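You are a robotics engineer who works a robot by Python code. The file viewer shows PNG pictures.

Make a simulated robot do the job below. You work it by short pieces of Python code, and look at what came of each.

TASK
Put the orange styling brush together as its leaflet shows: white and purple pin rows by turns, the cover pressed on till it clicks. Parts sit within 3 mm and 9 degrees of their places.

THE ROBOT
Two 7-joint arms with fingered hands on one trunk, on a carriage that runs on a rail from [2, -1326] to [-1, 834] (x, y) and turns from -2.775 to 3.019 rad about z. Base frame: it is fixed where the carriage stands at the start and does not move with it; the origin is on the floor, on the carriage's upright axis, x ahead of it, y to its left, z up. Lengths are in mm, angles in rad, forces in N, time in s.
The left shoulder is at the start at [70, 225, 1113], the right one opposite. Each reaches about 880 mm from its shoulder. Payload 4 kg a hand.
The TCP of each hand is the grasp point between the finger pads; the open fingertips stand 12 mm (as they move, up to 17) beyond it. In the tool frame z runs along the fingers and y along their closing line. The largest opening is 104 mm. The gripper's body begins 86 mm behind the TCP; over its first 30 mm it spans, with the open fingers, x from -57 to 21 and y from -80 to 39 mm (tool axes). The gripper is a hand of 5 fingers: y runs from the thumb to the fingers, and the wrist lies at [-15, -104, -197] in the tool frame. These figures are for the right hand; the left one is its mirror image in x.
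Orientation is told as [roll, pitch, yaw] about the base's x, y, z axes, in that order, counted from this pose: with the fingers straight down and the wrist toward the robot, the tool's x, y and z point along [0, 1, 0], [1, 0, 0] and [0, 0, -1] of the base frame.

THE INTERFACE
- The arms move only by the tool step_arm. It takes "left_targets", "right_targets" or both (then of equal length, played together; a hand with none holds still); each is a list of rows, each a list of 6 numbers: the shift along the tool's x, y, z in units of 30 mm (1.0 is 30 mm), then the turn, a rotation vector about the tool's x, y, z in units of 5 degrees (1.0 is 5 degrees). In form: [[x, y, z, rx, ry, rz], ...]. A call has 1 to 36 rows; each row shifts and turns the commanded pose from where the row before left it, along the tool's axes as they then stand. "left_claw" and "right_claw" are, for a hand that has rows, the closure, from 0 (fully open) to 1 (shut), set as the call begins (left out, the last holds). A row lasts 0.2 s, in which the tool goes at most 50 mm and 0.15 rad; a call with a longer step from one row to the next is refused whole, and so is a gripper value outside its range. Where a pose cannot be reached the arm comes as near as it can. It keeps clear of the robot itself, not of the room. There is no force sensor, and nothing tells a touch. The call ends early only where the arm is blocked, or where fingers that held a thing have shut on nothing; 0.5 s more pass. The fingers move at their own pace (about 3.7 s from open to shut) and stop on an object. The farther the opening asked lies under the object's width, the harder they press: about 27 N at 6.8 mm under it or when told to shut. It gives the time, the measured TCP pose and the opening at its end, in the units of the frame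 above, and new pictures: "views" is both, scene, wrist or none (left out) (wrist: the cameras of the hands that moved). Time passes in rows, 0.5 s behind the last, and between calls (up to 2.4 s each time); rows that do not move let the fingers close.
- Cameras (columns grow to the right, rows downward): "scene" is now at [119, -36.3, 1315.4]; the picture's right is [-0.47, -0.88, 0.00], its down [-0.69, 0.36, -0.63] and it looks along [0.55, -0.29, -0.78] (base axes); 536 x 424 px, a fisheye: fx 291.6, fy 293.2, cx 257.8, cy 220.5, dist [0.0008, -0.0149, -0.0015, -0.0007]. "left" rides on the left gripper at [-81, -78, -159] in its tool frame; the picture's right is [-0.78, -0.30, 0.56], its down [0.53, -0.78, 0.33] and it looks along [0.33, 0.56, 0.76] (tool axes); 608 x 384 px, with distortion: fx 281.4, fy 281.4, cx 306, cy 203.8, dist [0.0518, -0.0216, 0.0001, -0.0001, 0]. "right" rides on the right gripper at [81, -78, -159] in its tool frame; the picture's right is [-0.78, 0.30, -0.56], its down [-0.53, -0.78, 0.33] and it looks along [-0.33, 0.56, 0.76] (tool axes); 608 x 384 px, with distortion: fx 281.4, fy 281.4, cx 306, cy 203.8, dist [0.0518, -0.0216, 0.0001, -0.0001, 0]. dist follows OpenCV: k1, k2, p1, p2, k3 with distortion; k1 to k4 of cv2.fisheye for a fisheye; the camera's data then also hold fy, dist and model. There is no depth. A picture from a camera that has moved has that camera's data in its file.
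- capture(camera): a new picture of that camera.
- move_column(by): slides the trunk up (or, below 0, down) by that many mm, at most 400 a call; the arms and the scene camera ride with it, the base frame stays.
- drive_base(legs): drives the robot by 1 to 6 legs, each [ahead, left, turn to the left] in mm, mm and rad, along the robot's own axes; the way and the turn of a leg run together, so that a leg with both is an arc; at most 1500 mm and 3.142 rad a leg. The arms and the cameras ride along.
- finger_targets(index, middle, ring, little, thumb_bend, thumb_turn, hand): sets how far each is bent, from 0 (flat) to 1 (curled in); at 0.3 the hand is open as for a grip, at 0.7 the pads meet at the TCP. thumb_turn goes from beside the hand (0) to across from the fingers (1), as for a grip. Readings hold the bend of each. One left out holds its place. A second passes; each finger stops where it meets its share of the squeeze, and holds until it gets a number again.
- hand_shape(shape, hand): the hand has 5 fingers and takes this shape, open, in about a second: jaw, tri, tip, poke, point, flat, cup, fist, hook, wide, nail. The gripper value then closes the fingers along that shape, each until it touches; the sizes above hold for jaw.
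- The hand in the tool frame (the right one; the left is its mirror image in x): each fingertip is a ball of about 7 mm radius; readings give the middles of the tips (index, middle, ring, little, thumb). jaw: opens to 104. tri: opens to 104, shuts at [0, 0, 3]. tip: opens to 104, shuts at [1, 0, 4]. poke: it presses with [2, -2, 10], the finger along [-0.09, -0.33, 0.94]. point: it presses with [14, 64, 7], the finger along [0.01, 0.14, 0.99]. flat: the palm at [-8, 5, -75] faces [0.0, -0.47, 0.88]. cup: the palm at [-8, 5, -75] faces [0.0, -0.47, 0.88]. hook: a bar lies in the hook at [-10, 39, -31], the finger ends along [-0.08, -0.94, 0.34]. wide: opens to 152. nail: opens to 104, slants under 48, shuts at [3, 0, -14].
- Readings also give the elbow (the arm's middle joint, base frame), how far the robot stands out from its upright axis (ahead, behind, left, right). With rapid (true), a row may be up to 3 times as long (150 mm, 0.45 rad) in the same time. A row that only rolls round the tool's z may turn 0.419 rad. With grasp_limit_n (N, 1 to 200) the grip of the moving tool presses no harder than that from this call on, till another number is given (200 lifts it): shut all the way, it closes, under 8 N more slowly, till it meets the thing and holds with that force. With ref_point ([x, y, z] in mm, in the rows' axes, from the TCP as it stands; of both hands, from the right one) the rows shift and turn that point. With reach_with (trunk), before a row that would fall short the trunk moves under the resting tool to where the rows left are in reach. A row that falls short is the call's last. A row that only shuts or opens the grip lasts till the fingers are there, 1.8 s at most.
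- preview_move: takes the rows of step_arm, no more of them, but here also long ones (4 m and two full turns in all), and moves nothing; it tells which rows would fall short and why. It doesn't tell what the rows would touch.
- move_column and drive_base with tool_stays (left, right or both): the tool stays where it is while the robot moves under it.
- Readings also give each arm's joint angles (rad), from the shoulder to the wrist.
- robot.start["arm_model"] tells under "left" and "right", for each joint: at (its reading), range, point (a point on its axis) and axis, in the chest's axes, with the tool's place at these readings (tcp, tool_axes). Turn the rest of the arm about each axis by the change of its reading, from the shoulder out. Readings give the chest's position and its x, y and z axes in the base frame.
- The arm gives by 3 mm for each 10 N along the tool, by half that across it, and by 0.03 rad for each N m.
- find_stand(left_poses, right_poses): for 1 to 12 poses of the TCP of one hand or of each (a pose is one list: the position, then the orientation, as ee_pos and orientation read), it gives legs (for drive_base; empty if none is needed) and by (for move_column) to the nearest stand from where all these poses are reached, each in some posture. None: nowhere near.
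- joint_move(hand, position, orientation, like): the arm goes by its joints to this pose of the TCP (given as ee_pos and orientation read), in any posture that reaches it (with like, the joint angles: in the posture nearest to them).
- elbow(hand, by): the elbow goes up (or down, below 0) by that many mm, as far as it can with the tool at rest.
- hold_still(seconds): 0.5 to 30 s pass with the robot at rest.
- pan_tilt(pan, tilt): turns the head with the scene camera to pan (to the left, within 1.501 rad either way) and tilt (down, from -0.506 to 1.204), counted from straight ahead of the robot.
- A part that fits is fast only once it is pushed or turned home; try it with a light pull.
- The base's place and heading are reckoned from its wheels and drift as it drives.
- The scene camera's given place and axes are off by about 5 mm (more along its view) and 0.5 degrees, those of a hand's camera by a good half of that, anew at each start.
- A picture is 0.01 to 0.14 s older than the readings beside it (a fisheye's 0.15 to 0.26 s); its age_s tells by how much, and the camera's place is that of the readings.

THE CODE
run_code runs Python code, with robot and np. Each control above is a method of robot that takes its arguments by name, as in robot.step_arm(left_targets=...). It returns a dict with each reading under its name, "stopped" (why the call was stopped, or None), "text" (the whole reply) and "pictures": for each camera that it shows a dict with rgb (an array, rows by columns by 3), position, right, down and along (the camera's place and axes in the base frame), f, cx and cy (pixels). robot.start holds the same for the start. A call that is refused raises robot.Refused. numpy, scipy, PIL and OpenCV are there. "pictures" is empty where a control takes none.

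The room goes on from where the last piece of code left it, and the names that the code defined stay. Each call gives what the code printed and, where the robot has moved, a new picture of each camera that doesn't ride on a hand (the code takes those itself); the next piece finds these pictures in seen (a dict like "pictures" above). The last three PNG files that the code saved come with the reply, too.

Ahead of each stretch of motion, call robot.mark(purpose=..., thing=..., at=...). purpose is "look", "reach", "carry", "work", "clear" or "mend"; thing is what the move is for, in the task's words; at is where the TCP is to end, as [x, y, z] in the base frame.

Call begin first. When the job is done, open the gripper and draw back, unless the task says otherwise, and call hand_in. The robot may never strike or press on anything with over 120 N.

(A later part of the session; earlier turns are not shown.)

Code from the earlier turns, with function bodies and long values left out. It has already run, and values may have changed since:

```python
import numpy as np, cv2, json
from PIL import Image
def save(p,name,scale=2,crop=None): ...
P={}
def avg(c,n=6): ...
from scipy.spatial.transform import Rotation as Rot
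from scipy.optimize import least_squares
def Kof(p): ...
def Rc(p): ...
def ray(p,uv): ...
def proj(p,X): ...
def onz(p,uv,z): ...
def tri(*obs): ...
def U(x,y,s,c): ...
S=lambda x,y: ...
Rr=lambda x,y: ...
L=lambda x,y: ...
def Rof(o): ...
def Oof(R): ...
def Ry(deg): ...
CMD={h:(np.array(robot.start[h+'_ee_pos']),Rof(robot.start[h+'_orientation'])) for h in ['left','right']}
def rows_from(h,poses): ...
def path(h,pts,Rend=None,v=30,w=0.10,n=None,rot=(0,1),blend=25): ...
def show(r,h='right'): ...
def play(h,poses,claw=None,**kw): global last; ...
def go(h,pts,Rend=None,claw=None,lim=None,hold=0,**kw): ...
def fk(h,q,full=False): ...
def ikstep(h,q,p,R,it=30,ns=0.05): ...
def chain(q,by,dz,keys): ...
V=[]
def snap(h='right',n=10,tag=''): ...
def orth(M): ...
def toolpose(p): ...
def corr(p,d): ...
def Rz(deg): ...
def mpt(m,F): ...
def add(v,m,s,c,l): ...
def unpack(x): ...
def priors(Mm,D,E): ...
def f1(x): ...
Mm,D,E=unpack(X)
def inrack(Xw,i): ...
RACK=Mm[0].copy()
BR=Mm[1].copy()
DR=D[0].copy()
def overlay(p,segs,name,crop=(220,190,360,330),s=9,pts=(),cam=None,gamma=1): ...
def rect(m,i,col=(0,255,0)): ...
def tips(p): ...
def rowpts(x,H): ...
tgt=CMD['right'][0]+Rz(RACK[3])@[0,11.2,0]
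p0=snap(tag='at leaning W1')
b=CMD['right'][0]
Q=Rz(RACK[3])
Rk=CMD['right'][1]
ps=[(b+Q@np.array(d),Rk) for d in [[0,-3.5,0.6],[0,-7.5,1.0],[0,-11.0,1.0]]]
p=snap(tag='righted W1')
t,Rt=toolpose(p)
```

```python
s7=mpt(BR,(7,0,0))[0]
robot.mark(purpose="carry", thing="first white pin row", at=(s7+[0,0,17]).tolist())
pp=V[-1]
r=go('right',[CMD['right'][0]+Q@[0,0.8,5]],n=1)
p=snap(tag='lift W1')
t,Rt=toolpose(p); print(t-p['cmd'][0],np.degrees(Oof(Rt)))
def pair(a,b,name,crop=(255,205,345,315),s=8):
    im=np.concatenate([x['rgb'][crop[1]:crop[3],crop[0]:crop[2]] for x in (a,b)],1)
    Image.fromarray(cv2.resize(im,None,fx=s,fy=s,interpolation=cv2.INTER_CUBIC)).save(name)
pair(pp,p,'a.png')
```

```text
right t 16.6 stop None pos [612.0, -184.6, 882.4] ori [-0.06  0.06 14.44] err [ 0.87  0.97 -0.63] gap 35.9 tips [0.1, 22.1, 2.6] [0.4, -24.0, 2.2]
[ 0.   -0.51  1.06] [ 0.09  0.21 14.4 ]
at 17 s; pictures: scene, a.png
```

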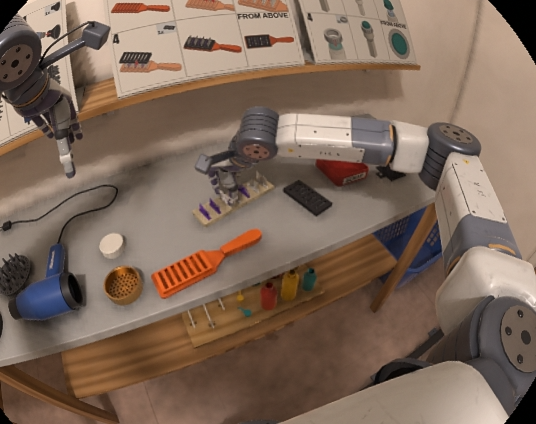

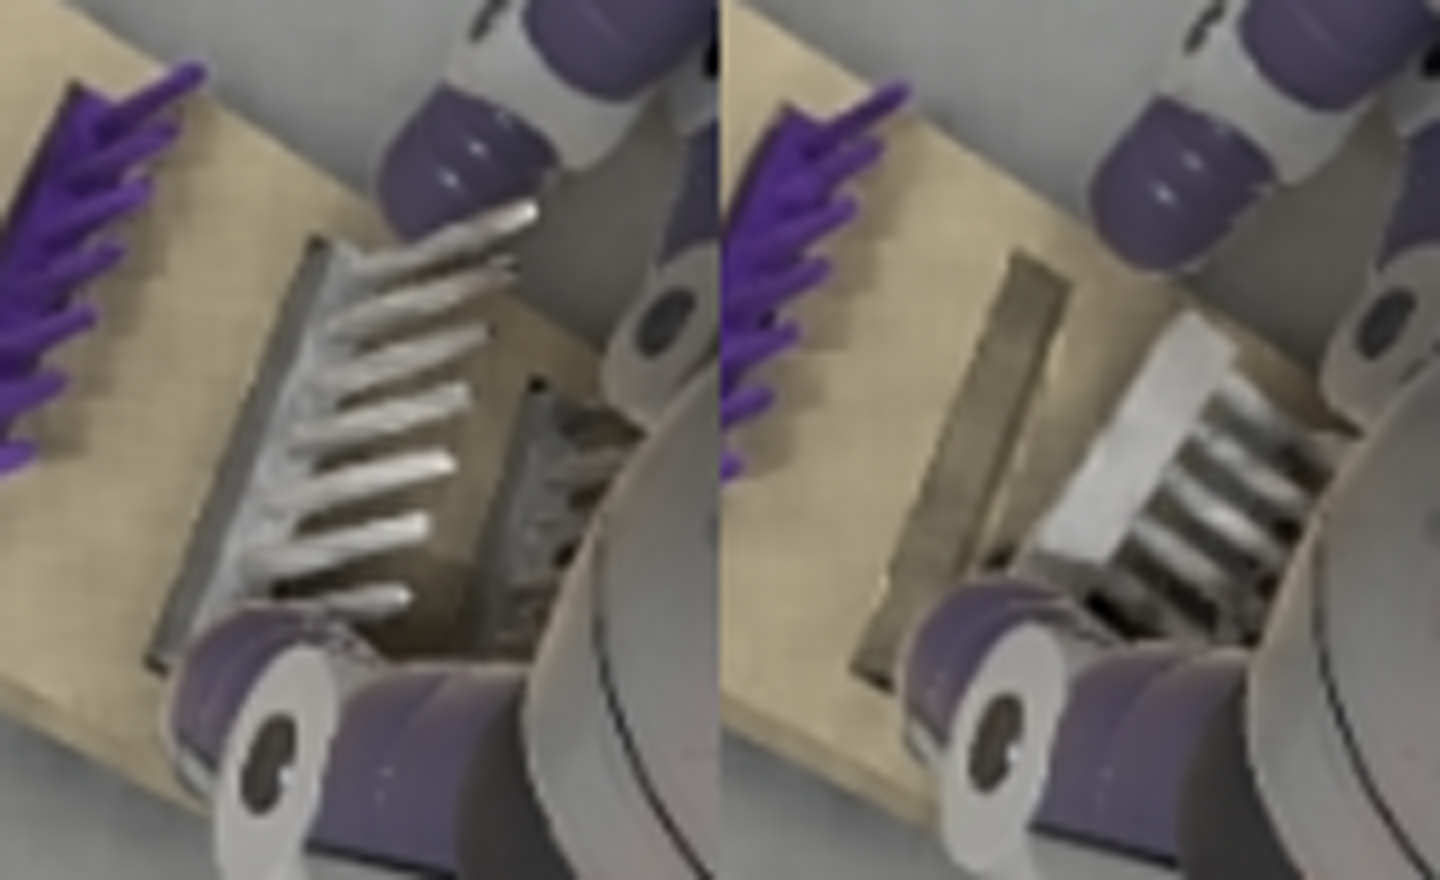

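```python
tgt=CMD['right'][0]+Q@[0,-22,28]
robot.mark(purpose="mend", thing="fallen white pin row", at=tgt.tolist())
r=go('right',[CMD['right'][0]+[0,0,24],tgt],claw=0.45,v=18,blend=8)
p=snap(tag='fallen W1')
save(p,'a.png',9,crop=(200,200,360,350))
pl=avg('left',10); save(pl,'b.png',12,crop=(520,70,608,190))
ps=avg('scene',4); save(ps,'c.png',12,crop=(185,150,285,230))
```

```text
right t 17.8 stop None pos [618.0, -206.7, 911.1] ori [ 0.06  0.06 14.44] err [1.4  0.18 0.07] gap 56.5 tips [0.4, 35.0, 4.1] [0.0, -36.2, 2.9]
at 18 s; pictures: scene, a.png, b.png, c.png
```

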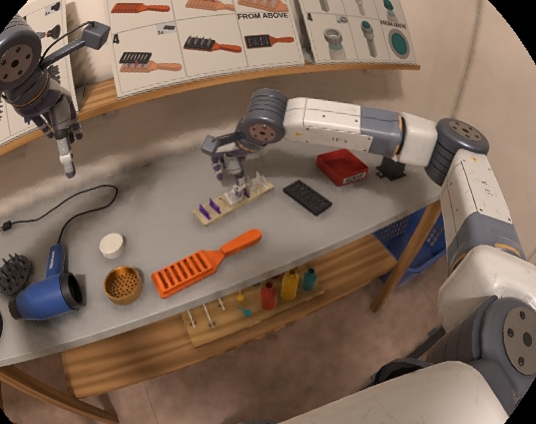

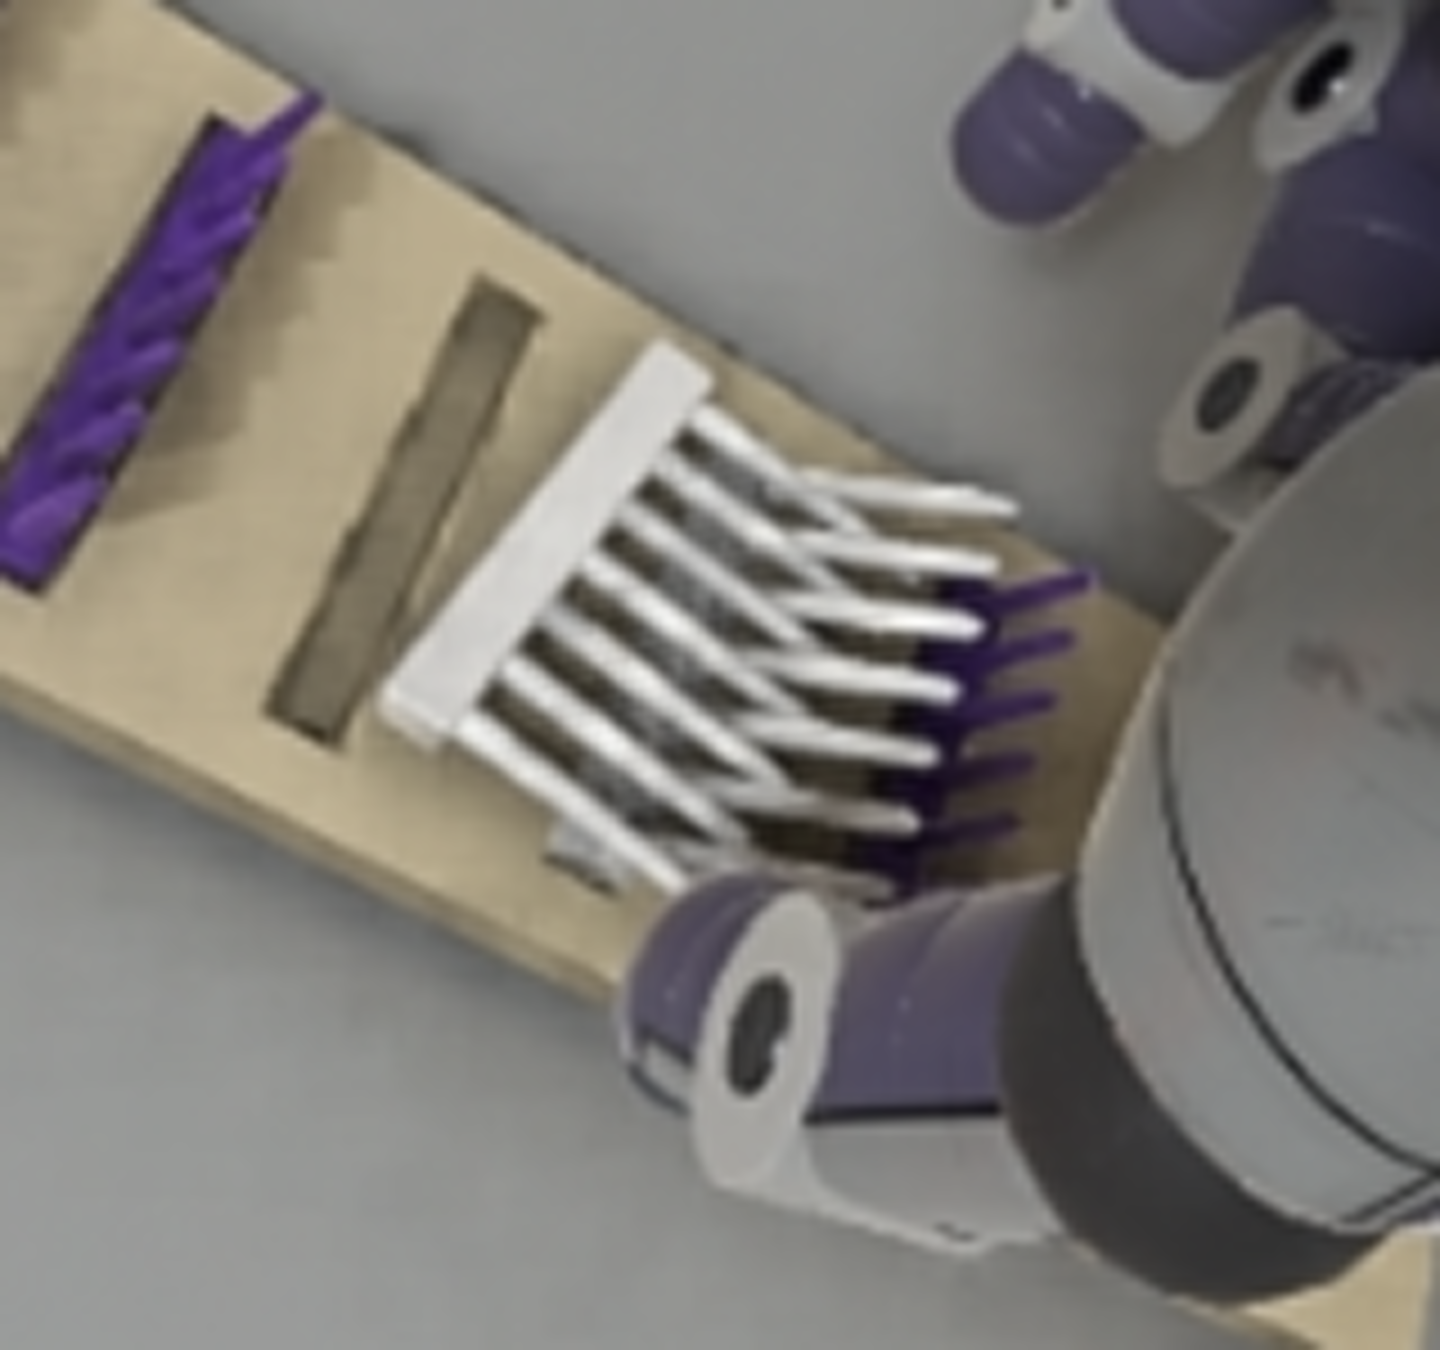

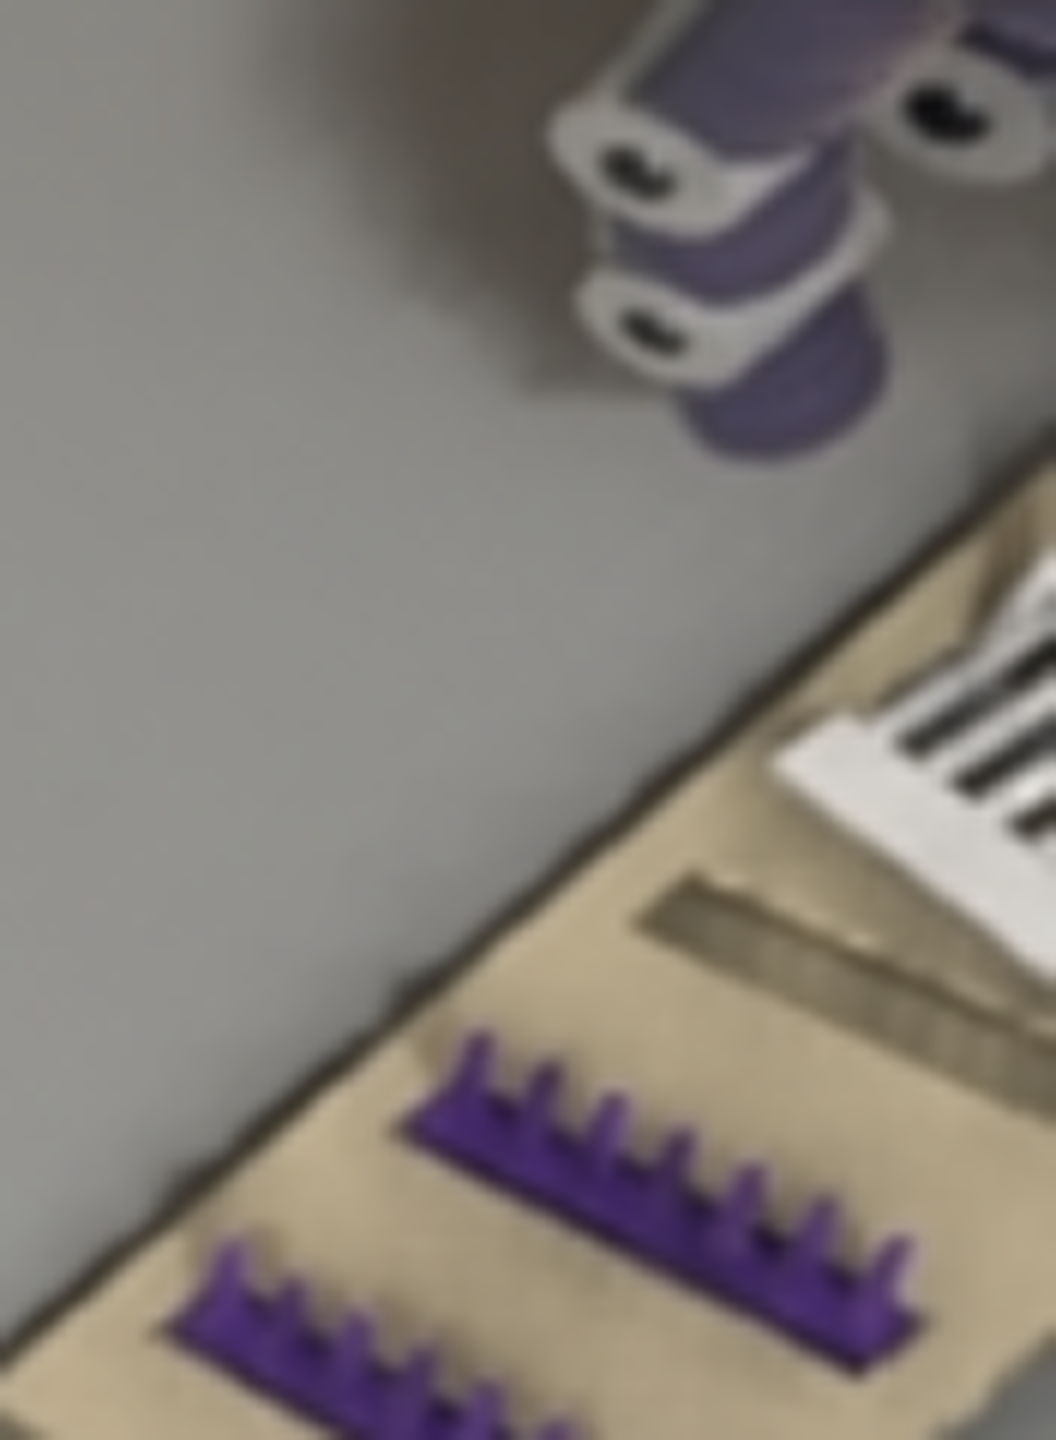

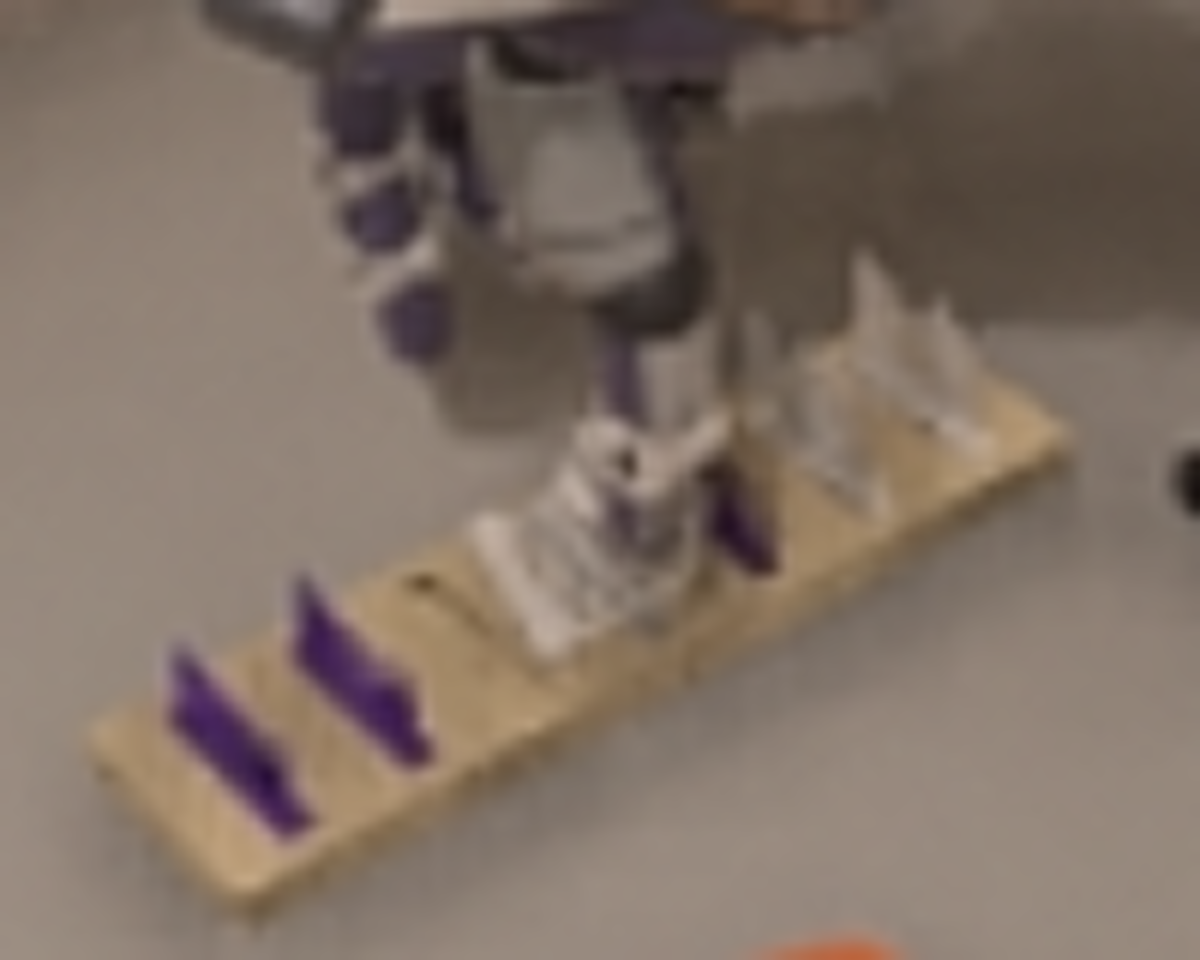

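```python
p=V[-1]; DL=D[1].copy(); DS=D[2].copy()
def loc(p,D0,pts,sig=(.8,.8,.8,.15,.15,.15)):
    s=least_squares(lambda e:np.r_[np.concatenate([proj(corr(p,D0+e),Xw)-uv for Xw,uv in pts])/.3,e/sig],np.zeros(6)); return corr(p,D0+s.x)
A=lambda x,y:U(x,y,9,(200,200)); B=lambda x,y:U(x,y,12,(520,70)); C=lambda x,y:U(x,y,12,(185,150))
rk=lambda *f:mpt(RACK,f)[0]
cr=loc(p,DR,[(rk(3,1,1),A(480,271)),(rk(3,1,-1),A(547,317)),(rk(3,-1,1),A(262,716)),(rk(3,-1,-1),A(338,752)),(rk(2,1,1),A(212,113)),(rk(2,-1,-1),A(38,599))])
cl=loc(pl,DL,[(rk(3,1,1),B(632,922)),(rk(3,1,-1),B(692,872)),(rk(2,1,1),B(392,1130)),(rk(2,-1,1),B(865,1382))])
cS=loc(ps,DS,[(rk(0,1,1),C(85,740)),(rk(0,-1,1),C(245,898)),(rk(0,-1,-1),C(1075,438))])
def rowT(x,i=3,m=None):
    m=RACK if m is None else m
    return mpt(m,(i,0,0))[0]+Rz(m[3])@x[:3],Rz(m[3])@Rot.from_euler('xyz',x[3:6],degrees=True).as_matrix()
def ff(x):
    t,R=rowT(x); hb=x[6]; Lb=x[7]/2; W=lambda *a:t+R@np.array(a,float)
    o=[(cr,W(Lb,3,-hb),A(662,335)),(cr,W(Lb,3,0),A(716,378)),(cr,W(-Lb,3,-hb),A(383,690)),(cr,W(-Lb,3,0),A(447,728)),
       (cl,W(Lb,3,-hb),B(768,762)),(cl,W(Lb,3,0),B(840,710)),(cS,W(Lb,3,-hb),C(470,525)),(cS,W(-Lb,3,-hb),C(540,648))]
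    for k,xy in enumerate([(866,530),(838,590),(811,650),(795,715),(778,783),(738,835)]): o.append((cr,W(18-6*k,0,26),A(*xy)))
    low=min(W(a,-3,-hb)[2] for a in(-Lb,Lb))-RACK[2]
    return np.r_[np.concatenate([(proj(c,Xw)-uv)/(0.4 if k<6 else 1) for k,(c,Xw,uv) in enumerate(o)]),x[4]/2,low/.5]
s=least_squares(ff,[0,-10,5,70,0,-5,6,42]); print(s.x,s.fun); xf=s.x
t,R=rowT(xf)
for a in [(21,0,-3),(-21,0,-3),(18,0,26),(-18,0,26),(21,-3,-6),(-21,-3,-6)]: print(a,inrack(t+R@a,3))
tn=[A(*xy) for xy in [(1008,508),(989,567),(971,627),(949,690),(927,754),(908,820),(885,886)]]
def f4(x):
    t,R=rowT(x,4); return np.r_[(proj(cr,np.c_[np.linspace(18,-18,7),np.zeros(7),np.full(7,26.5)]@R.T+t)-tn).ravel()/.3,(x-[0,-1,.7,15,0,0])/[.5,.5,.5,30,.5,1]]
s=least_squares(f4,[0,0,0,10,0,0]); print(s.x,np.abs(s.fun).max()); x4=s.x
def rowsegs(t,R,H=26.5,hb=6,col=(255,0,0)):
    c=np.array([[a,b,z] for a in(21,-21) for b in(3,-3) for z in(0,-hb)])@R.T+t
    sg=[(c[i],c[j],col) for i in range(8) for j in range(i) if bin(i^j).count('1')==1]
    return sg+[(t+R@[u,0,0],t+R@[u,0,H],col) for u in range(-18,19,6)]
overlay(p,rowsegs(*rowT(xf))+rowsegs(*rowT(x4,4),col=(0,0,255))+rect(RACK,3),'a.png',crop=(215,220,335,320),cam=cr,s=9)
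```

```text
[  1.92 -13.72   4.44  85.55  -3.42 -11.39   5.98  40.19] [-0.77 -2.21 -2.12 -2.68  2.58 -0.81  0.29  0.96  0.35 -0.3  -0.63  1.64 -0.75  0.14  0.55  0.7   2.88  4.21  2.44  3.24  1.77  2.46 -0.22  1.3  -2.23  0.
 -1.81  0.69 -1.71 -0.41]
(21, 0, -3) [ 23.07 -14.93   5.46]
(-21, 0, -3) [-18.03  -6.65   2.96]
(18, 0, 26) [ 14.29 -42.65   7.53]
(-18, 0, 26) [-20.93 -35.55   5.39]
(21, -3, -6) [ 23.81 -12.26   2.24]
(-21, -3, -6) [-17.29  -3.98  -0.26]
[ 0.56 -1.02  0.71 35.72  0.42 -0.08] 1.3934118552244477
at 18 s; pictures: a.png
```

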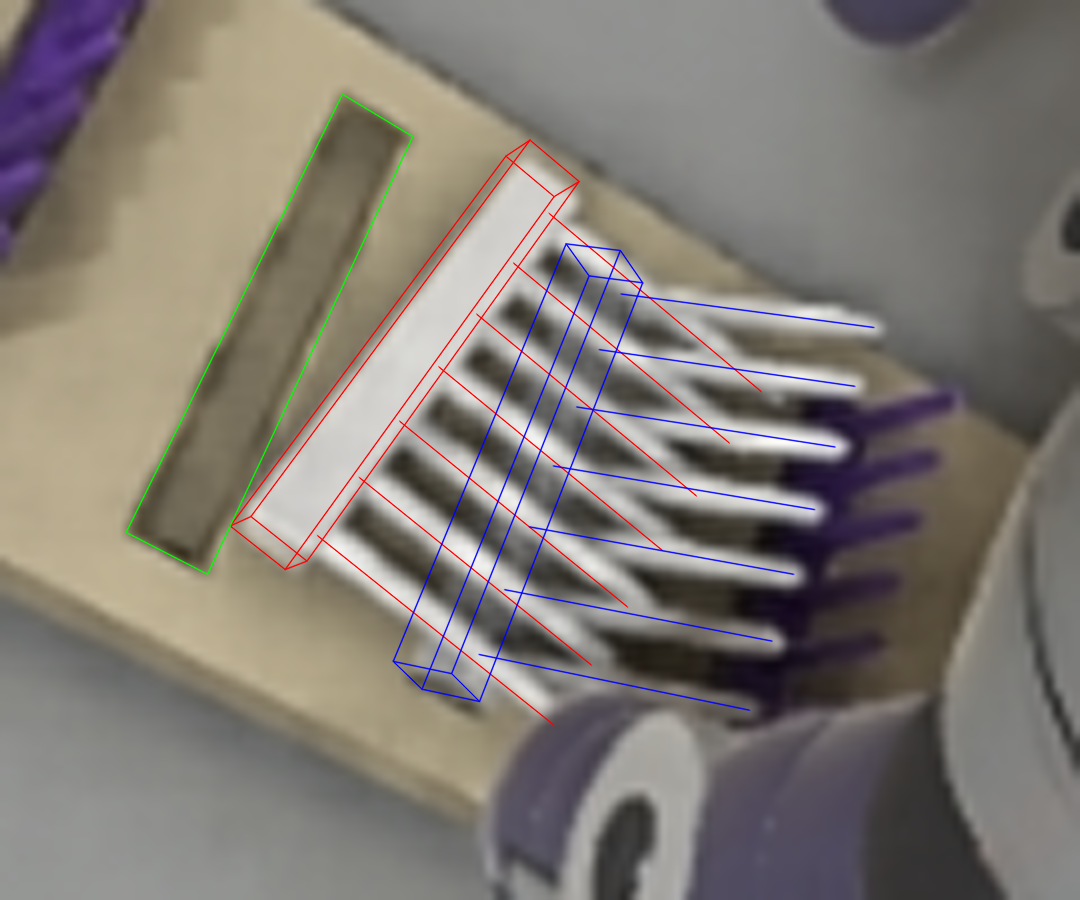

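```python
def dline(c,a,b,uv):
    a=proj(c,a); b=proj(c,b); d=(b-a)/np.linalg.norm(b-a); e=np.array(uv)-a; return d[0]*e[1]-d[1]*e[0]
pinpts=[[(706,420),(850,520)],[(668,466),(825,578)],[(632,515),(795,637)],[(595,565),(775,703)],[(556,615),(765,772)],[(516,668),(725,826)],[(476,722),(670,877)]]
def ff(x):
    t,R=rowT(x); hb=x[6]; Lb=x[7]/2; w=2.5; W=lambda *a:t+R@np.array(a,float)
    o=[(cr,W(Lb,w,-hb),A(662,335)),(cr,W(Lb,w,0),A(716,378)),(cr,W(-Lb,w,-hb),A(383,688)),(cr,W(-Lb,-w,-hb),A(375,710)),
       (cl,W(Lb,-w,-hb),B(768,762)),(cl,W(Lb,w,0),B(845,708))]
    res=[(proj(c,Xw)-uv)/.5 for c,Xw,uv in o]
    res.append([dline(cr,W(18-6*k,0,0),W(18-6*k,0,26),A(*xy))/.3 for k,l in enumerate(pinpts) for xy in l])
    res.append([(W(a,-w,-hb)[2]-RACK[2])/.3 for a in(-Lb,Lb)])
    return np.concatenate(res)
s=least_squares(ff,[0,-10,5,70,0,-5,6,42]); print(s.x,s.fun); xf=s.x
t,R=rowT(xf); t4,R4=rowT(x4,4)
for a in [(20,0,-3),(-20,0,-3),(18,0,26),(-18,0,26)]: print(a,inrack(t+R@a,3),R4.T@(t+R@a-t4))
def rowsegs(t,R,H=26.5,hb=6,col=(255,0,0),Lb=20.3,w=2.5):
    c=np.array([[a,b,z] for a in(Lb,-Lb) for b in(w,-w) for z in(0,-hb)])@R.T+t
    sg=[(c[i],c[j],col) for i in range(8) for j in range(i) if bin(i^j).count('1')==1]
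    return sg+[(t+R@[u,0,0],t+R@[u,0,H],col) for u in range(-18,19,6)]
sg=rowsegs(*rowT(xf))+rowsegs(*rowT(x4,4),col=(0,0,255))+rect(RACK,3)
overlay(p,sg,'a.png',crop=(215,220,335,320),cam=cr,s=9)
overlay(pl,sg,'b.png',crop=(560,100,608,170),cam=cl,s=10)
print(onz(P['leaf'],[(150,271),(330,247)],1140),[P['leaf']['position']+ray(P['leaf'],uv)*(678-P['leaf']['position'][0])/ray(P['leaf'],uv)[0] for uv in [U(200,985,5,(120,80)),U(1100,857,5,(120,80)),U(200,955,5,(120,80))]])
```

```text
[  1.83 -15.08   4.14  73.98  -0.03 -14.19   6.37  42.05] [ 0.7   0.14  0.85 -0.37  0.02  0.29 -0.46 -0.47  1.13  1.87 -0.57 -0.01  0.49 -1.75  0.77 -0.85  0.77  0.72  0.51  1.35 -0.12 -0.2  -0.51 -0.39 -1.52  0.97
 -0.12 -0.05]
(20, 0, -3) [ 21.93 -17.19   3.32] [21.33 11.25 -4.68]
(-20, 0, -3) [-16.85  -7.38   3.3 ] [-17.46  18.99 -10.61]
(18, 0, 26) [ 13.15 -43.72  11.32] [12.53 -5.67 17.27]
(-18, 0, 26) [-21.75 -34.89  11.3 ] [-22.38   1.3   11.92]
[[ 691.58  -11.65 1140.  ]
 [ 690.76 -428.87 1140.  ]] [array([ 678.  ,  -29.8 , 1131.65]), array([ 678.  , -449.79, 1130.91]), array([ 678.  ,  -31.35, 1144.42])]
at 18 s; pictures: a.png, b.png
```

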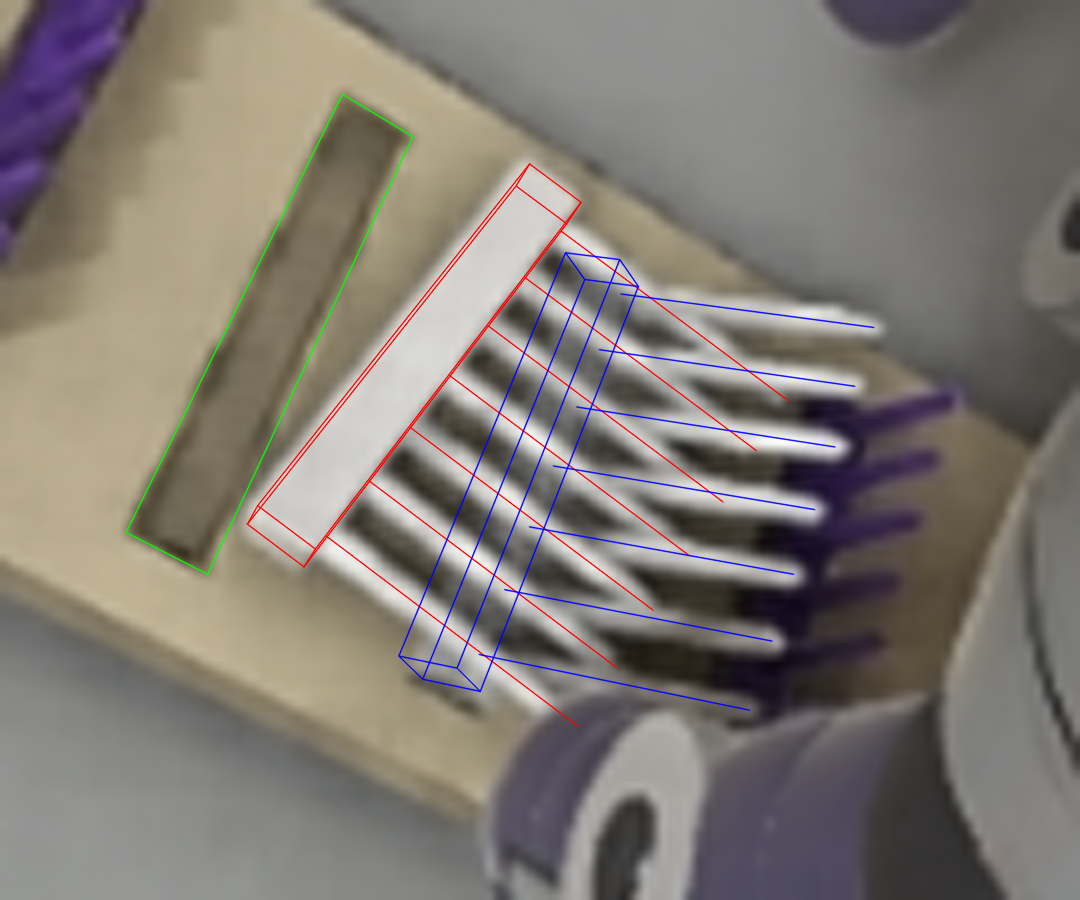

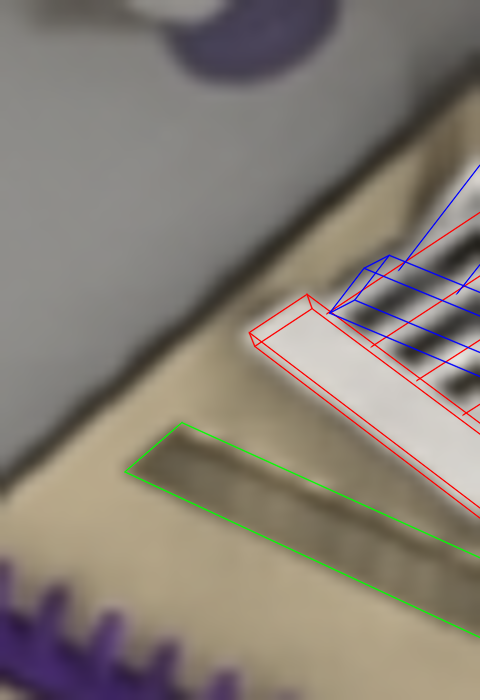

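```python
t,Rt=toolpose(p)
for nm,a,b in [('idx DIP',A(1068,-12),B(650,330)),('mid DIP',A(1228,395),B(1200,330)),('mid PIP',A(1322,78),B(948,112)),('idx tip',A(1030,150),B(775,385))]:
    Xw,e=tri((cr,a),(cl,b)); print(nm,Rt.T@(Xw-t),e)
Xw,e=tri((cr,A(760,1035)),(cS,C(600,445))); print('thumb IP',Rt.T@(Xw-t),e)
YR=RACK[3]-90; YB=BR[3]-90; QB=Rz(BR[3])
tgt=rk(7,0,0)+Q@[-3,0,44]
robot.mark(purpose="reach", thing="white pin row", at=(rk(7,0,0)+Q@[-3,0,21]).tolist())
ps=path('right',[tgt],Ry(YR),w=0.13)
pv=robot.preview_move(right_targets=rows_from('right',ps))['text']; print(len(ps),pv)
if 'short' not in pv.split('\n')[0] or 'no row' in pv:
    r=play('right',ps,claw=0.875,grasp_limit_n=4)
    p=snap(tag='over W7'); print(r['right_joint angles'],r['right_fingertips'],r['chest position'])
    overlay(p,sum([rect(RACK,i) for i in range(8)],[]),'a.png',crop=(180,170,400,384),pts=[(x,7) for x in tips(p)],s=6)
    save(p,'b.png',2)
```

```text
idx DIP [ 6.67 43.97 -6.17] [[0.3, 0.0], [-0.1, 0.2]]
mid DIP [ -6.32  10.62 -17.82] [[-6.0, -1.8], [3.6, -4.1]]
mid PIP [ -4.32  32.87 -28.84] [[-0.0, -0.0], [0.0, -0.0]]
idx tip [-1.32 37.56  7.4 ] [[-0.2, -0.0], [0.1, -0.2]]
thumb IP [ 17.57 -44.94 -26.51] [[-7.3, -4.8], [1.7, -1.2]]
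17 every row is in reach
right fingertips at the last pose, as now bent (base frame): [[644.0, -330.0, 901.0], [627.0, -294.0, 953.0], [610.0, -295.0, 960.0], [599.0, -297.0, 967.0], [627.0, -260.0, 902.0]]
right t 21.7 stop None pos [635.3, -296.5, 904.9] ori [  0.06   0.06 -75.86] err [-0.46 -0.83 -0.13] gap 11.7 tips [0.7, 14.3, 4.0] [-0.2, -13.8, 2.6]
[1.585, 0.635, -1.616, 1.422, -2.122, 1.854, -1.103] [[0.7, 14.3, 4.0], [-8.2, -2.6, -46.6], [-25.7, -6.7, -54.4], [-37.4, -8.1, -62.3], [-0.2, -13.8, 2.6]] [0.1, 0.1, 1110.6]
at 22 s; pictures: scene, a.png, b.png
```

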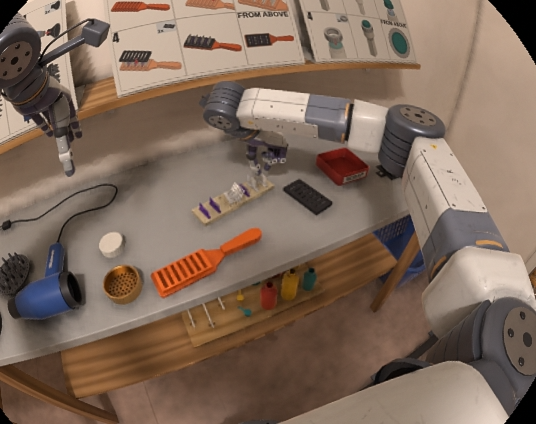

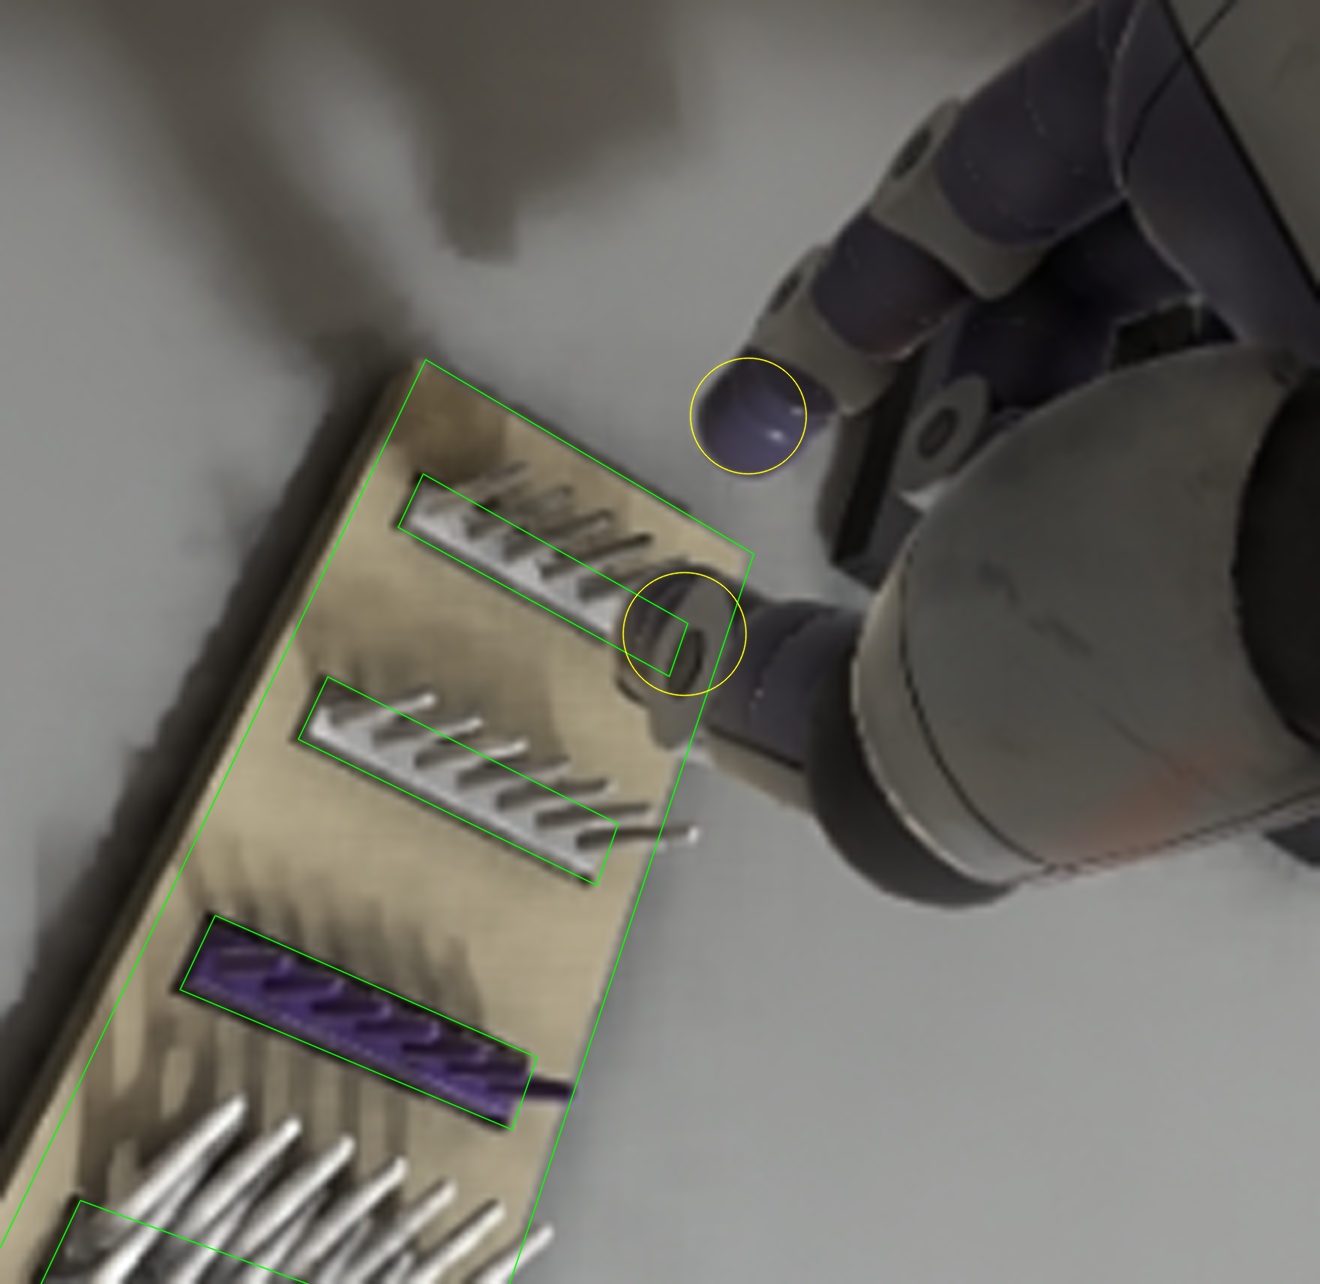

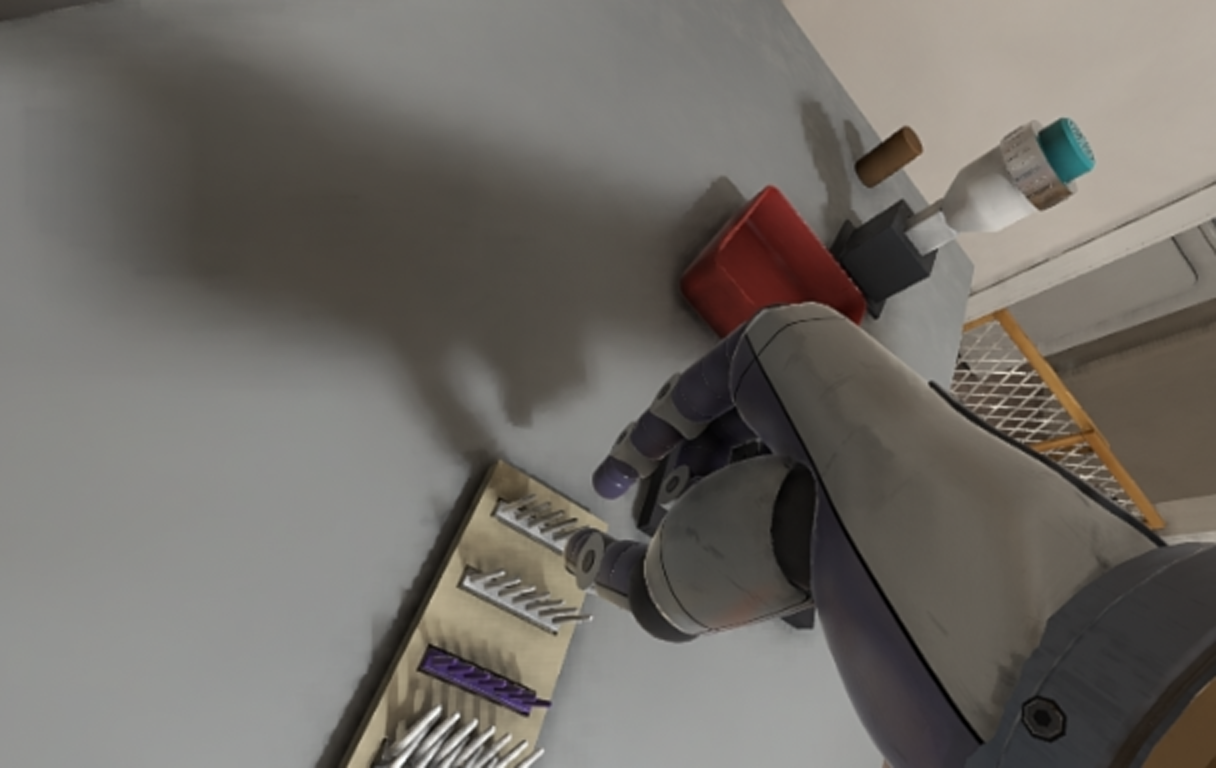

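```python
g=rk(7,0,0)+Q@[-2.7,0,21.5]
r=go('right',[g+Q@[0,-0.5,0]],v=12)
p0=snap(tag='around W7')
r=play('right',[(g,CMD['right'][1])],claw=1.0,grasp_limit_n=4)
p=snap(tag='closed W7')
overlay(p0,sum([rect(RACK,i) for i in range(8)],[]),'a.png',pts=[(x,7) for x in tips(p0)],s=6)
overlay(p,sum([rect(RACK,i) for i in range(8)],[]),'b.png',pts=[(x,7) for x in tips(p)],s=8)
print([inrack(x,7) for x in tips(p0)],[inrack(x,7) for x in tips(p)])
```

```text
right t 22.8 stop None pos [636.3, -296.2, 883.1] ori [  0.06   0.   -75.8 ] err [ 0.12 -0.12  0.57] gap 11.7 tips [0.7, 14.3, 4.0] [-0.2, -13.8, 2.6]
right t 23.8 stop None pos [636.3, -296.3, 883.1] ori [  0.06   0.   -75.86] err [ 0.25 -0.7   0.57] gap 0.0 tips [1.5, 6.0, 3.7] [0.3, -7.3, 2.8]
[array([ -1.06, -13.67,  17.72]), array([-1.86, 14.43, 19.19])] [array([-0.22, -5.45, 18.05]), array([-1.37,  7.86, 18.98])]
at 24 s; pictures: scene, a.png, b.png
```

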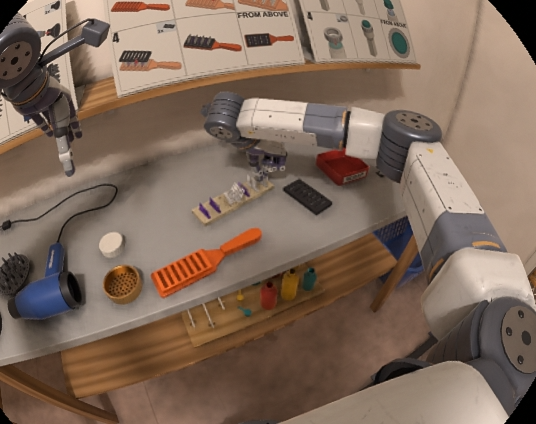

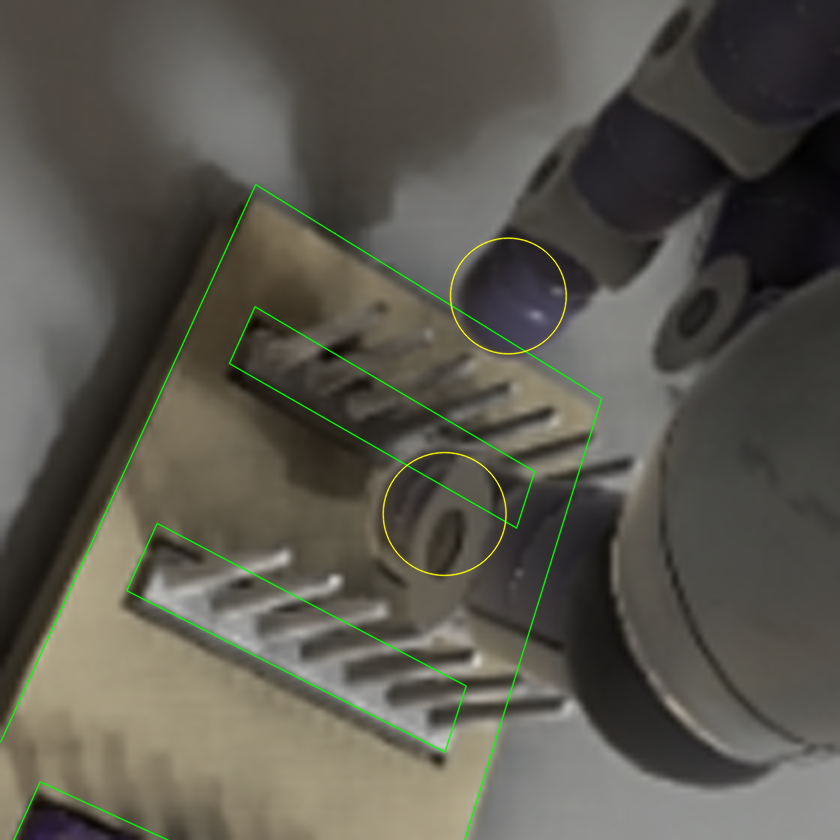

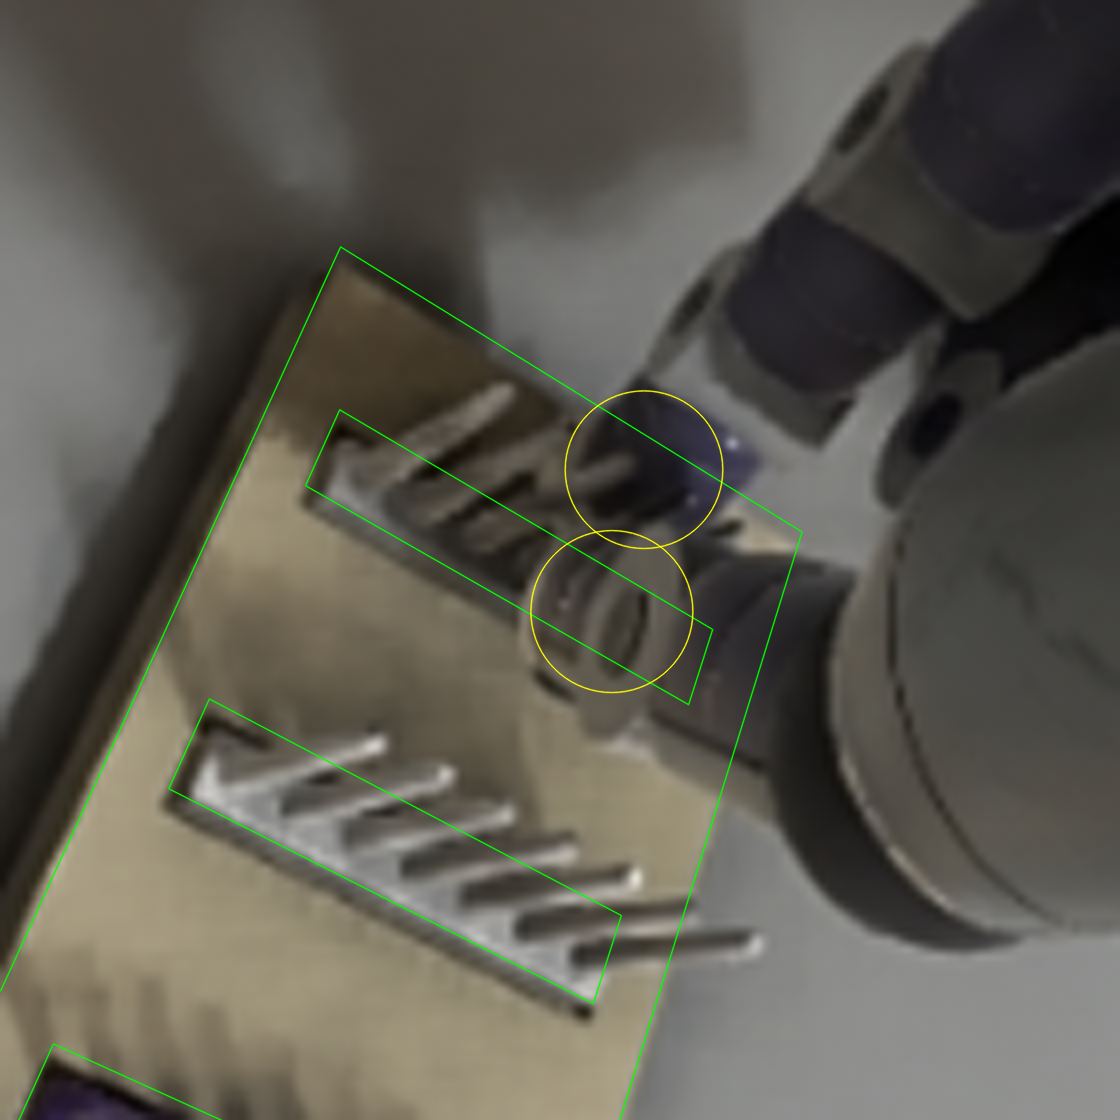

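```python
bs=lambda *f:mpt(BR,f)[0]
robot.mark(purpose="carry", thing="white pin row", at=(bs(1,0,0)+[-3,0,22]).tolist())
pp=V[-1]
r=go('right',[CMD['right'][0]+[0,0,4.5]],n=1)
p=snap(tag='lift W7')
def enh(p,crop,g=0.6):
    a=p['fl'][crop[1]:crop[3],crop[0]:crop[2]]; return (255*np.clip(a/np.percentile(a,99.5),0,1)**g).astype(np.uint8)
def pair(a,b,name,crop=(245,215,335,295),s=8,g=0.7):
    im=np.concatenate([enh(x,crop,g) for x in (a,b)],1)
    Image.fromarray(cv2.resize(im,None,fx=s,fy=s,interpolation=cv2.INTER_CUBIC)).save(name)
pair(pp,p,'a.png')
```

```text
right t 24.4 stop None pos [636.3, -296.8, 887.1] ori [  0.06   0.   -75.86] err [ 0.25 -1.2   0.07] gap 0.0 tips [1.5, 4.7, 5.2] [0.8, -7.4, 4.2]
at 24 s; pictures: scene, a.png
```

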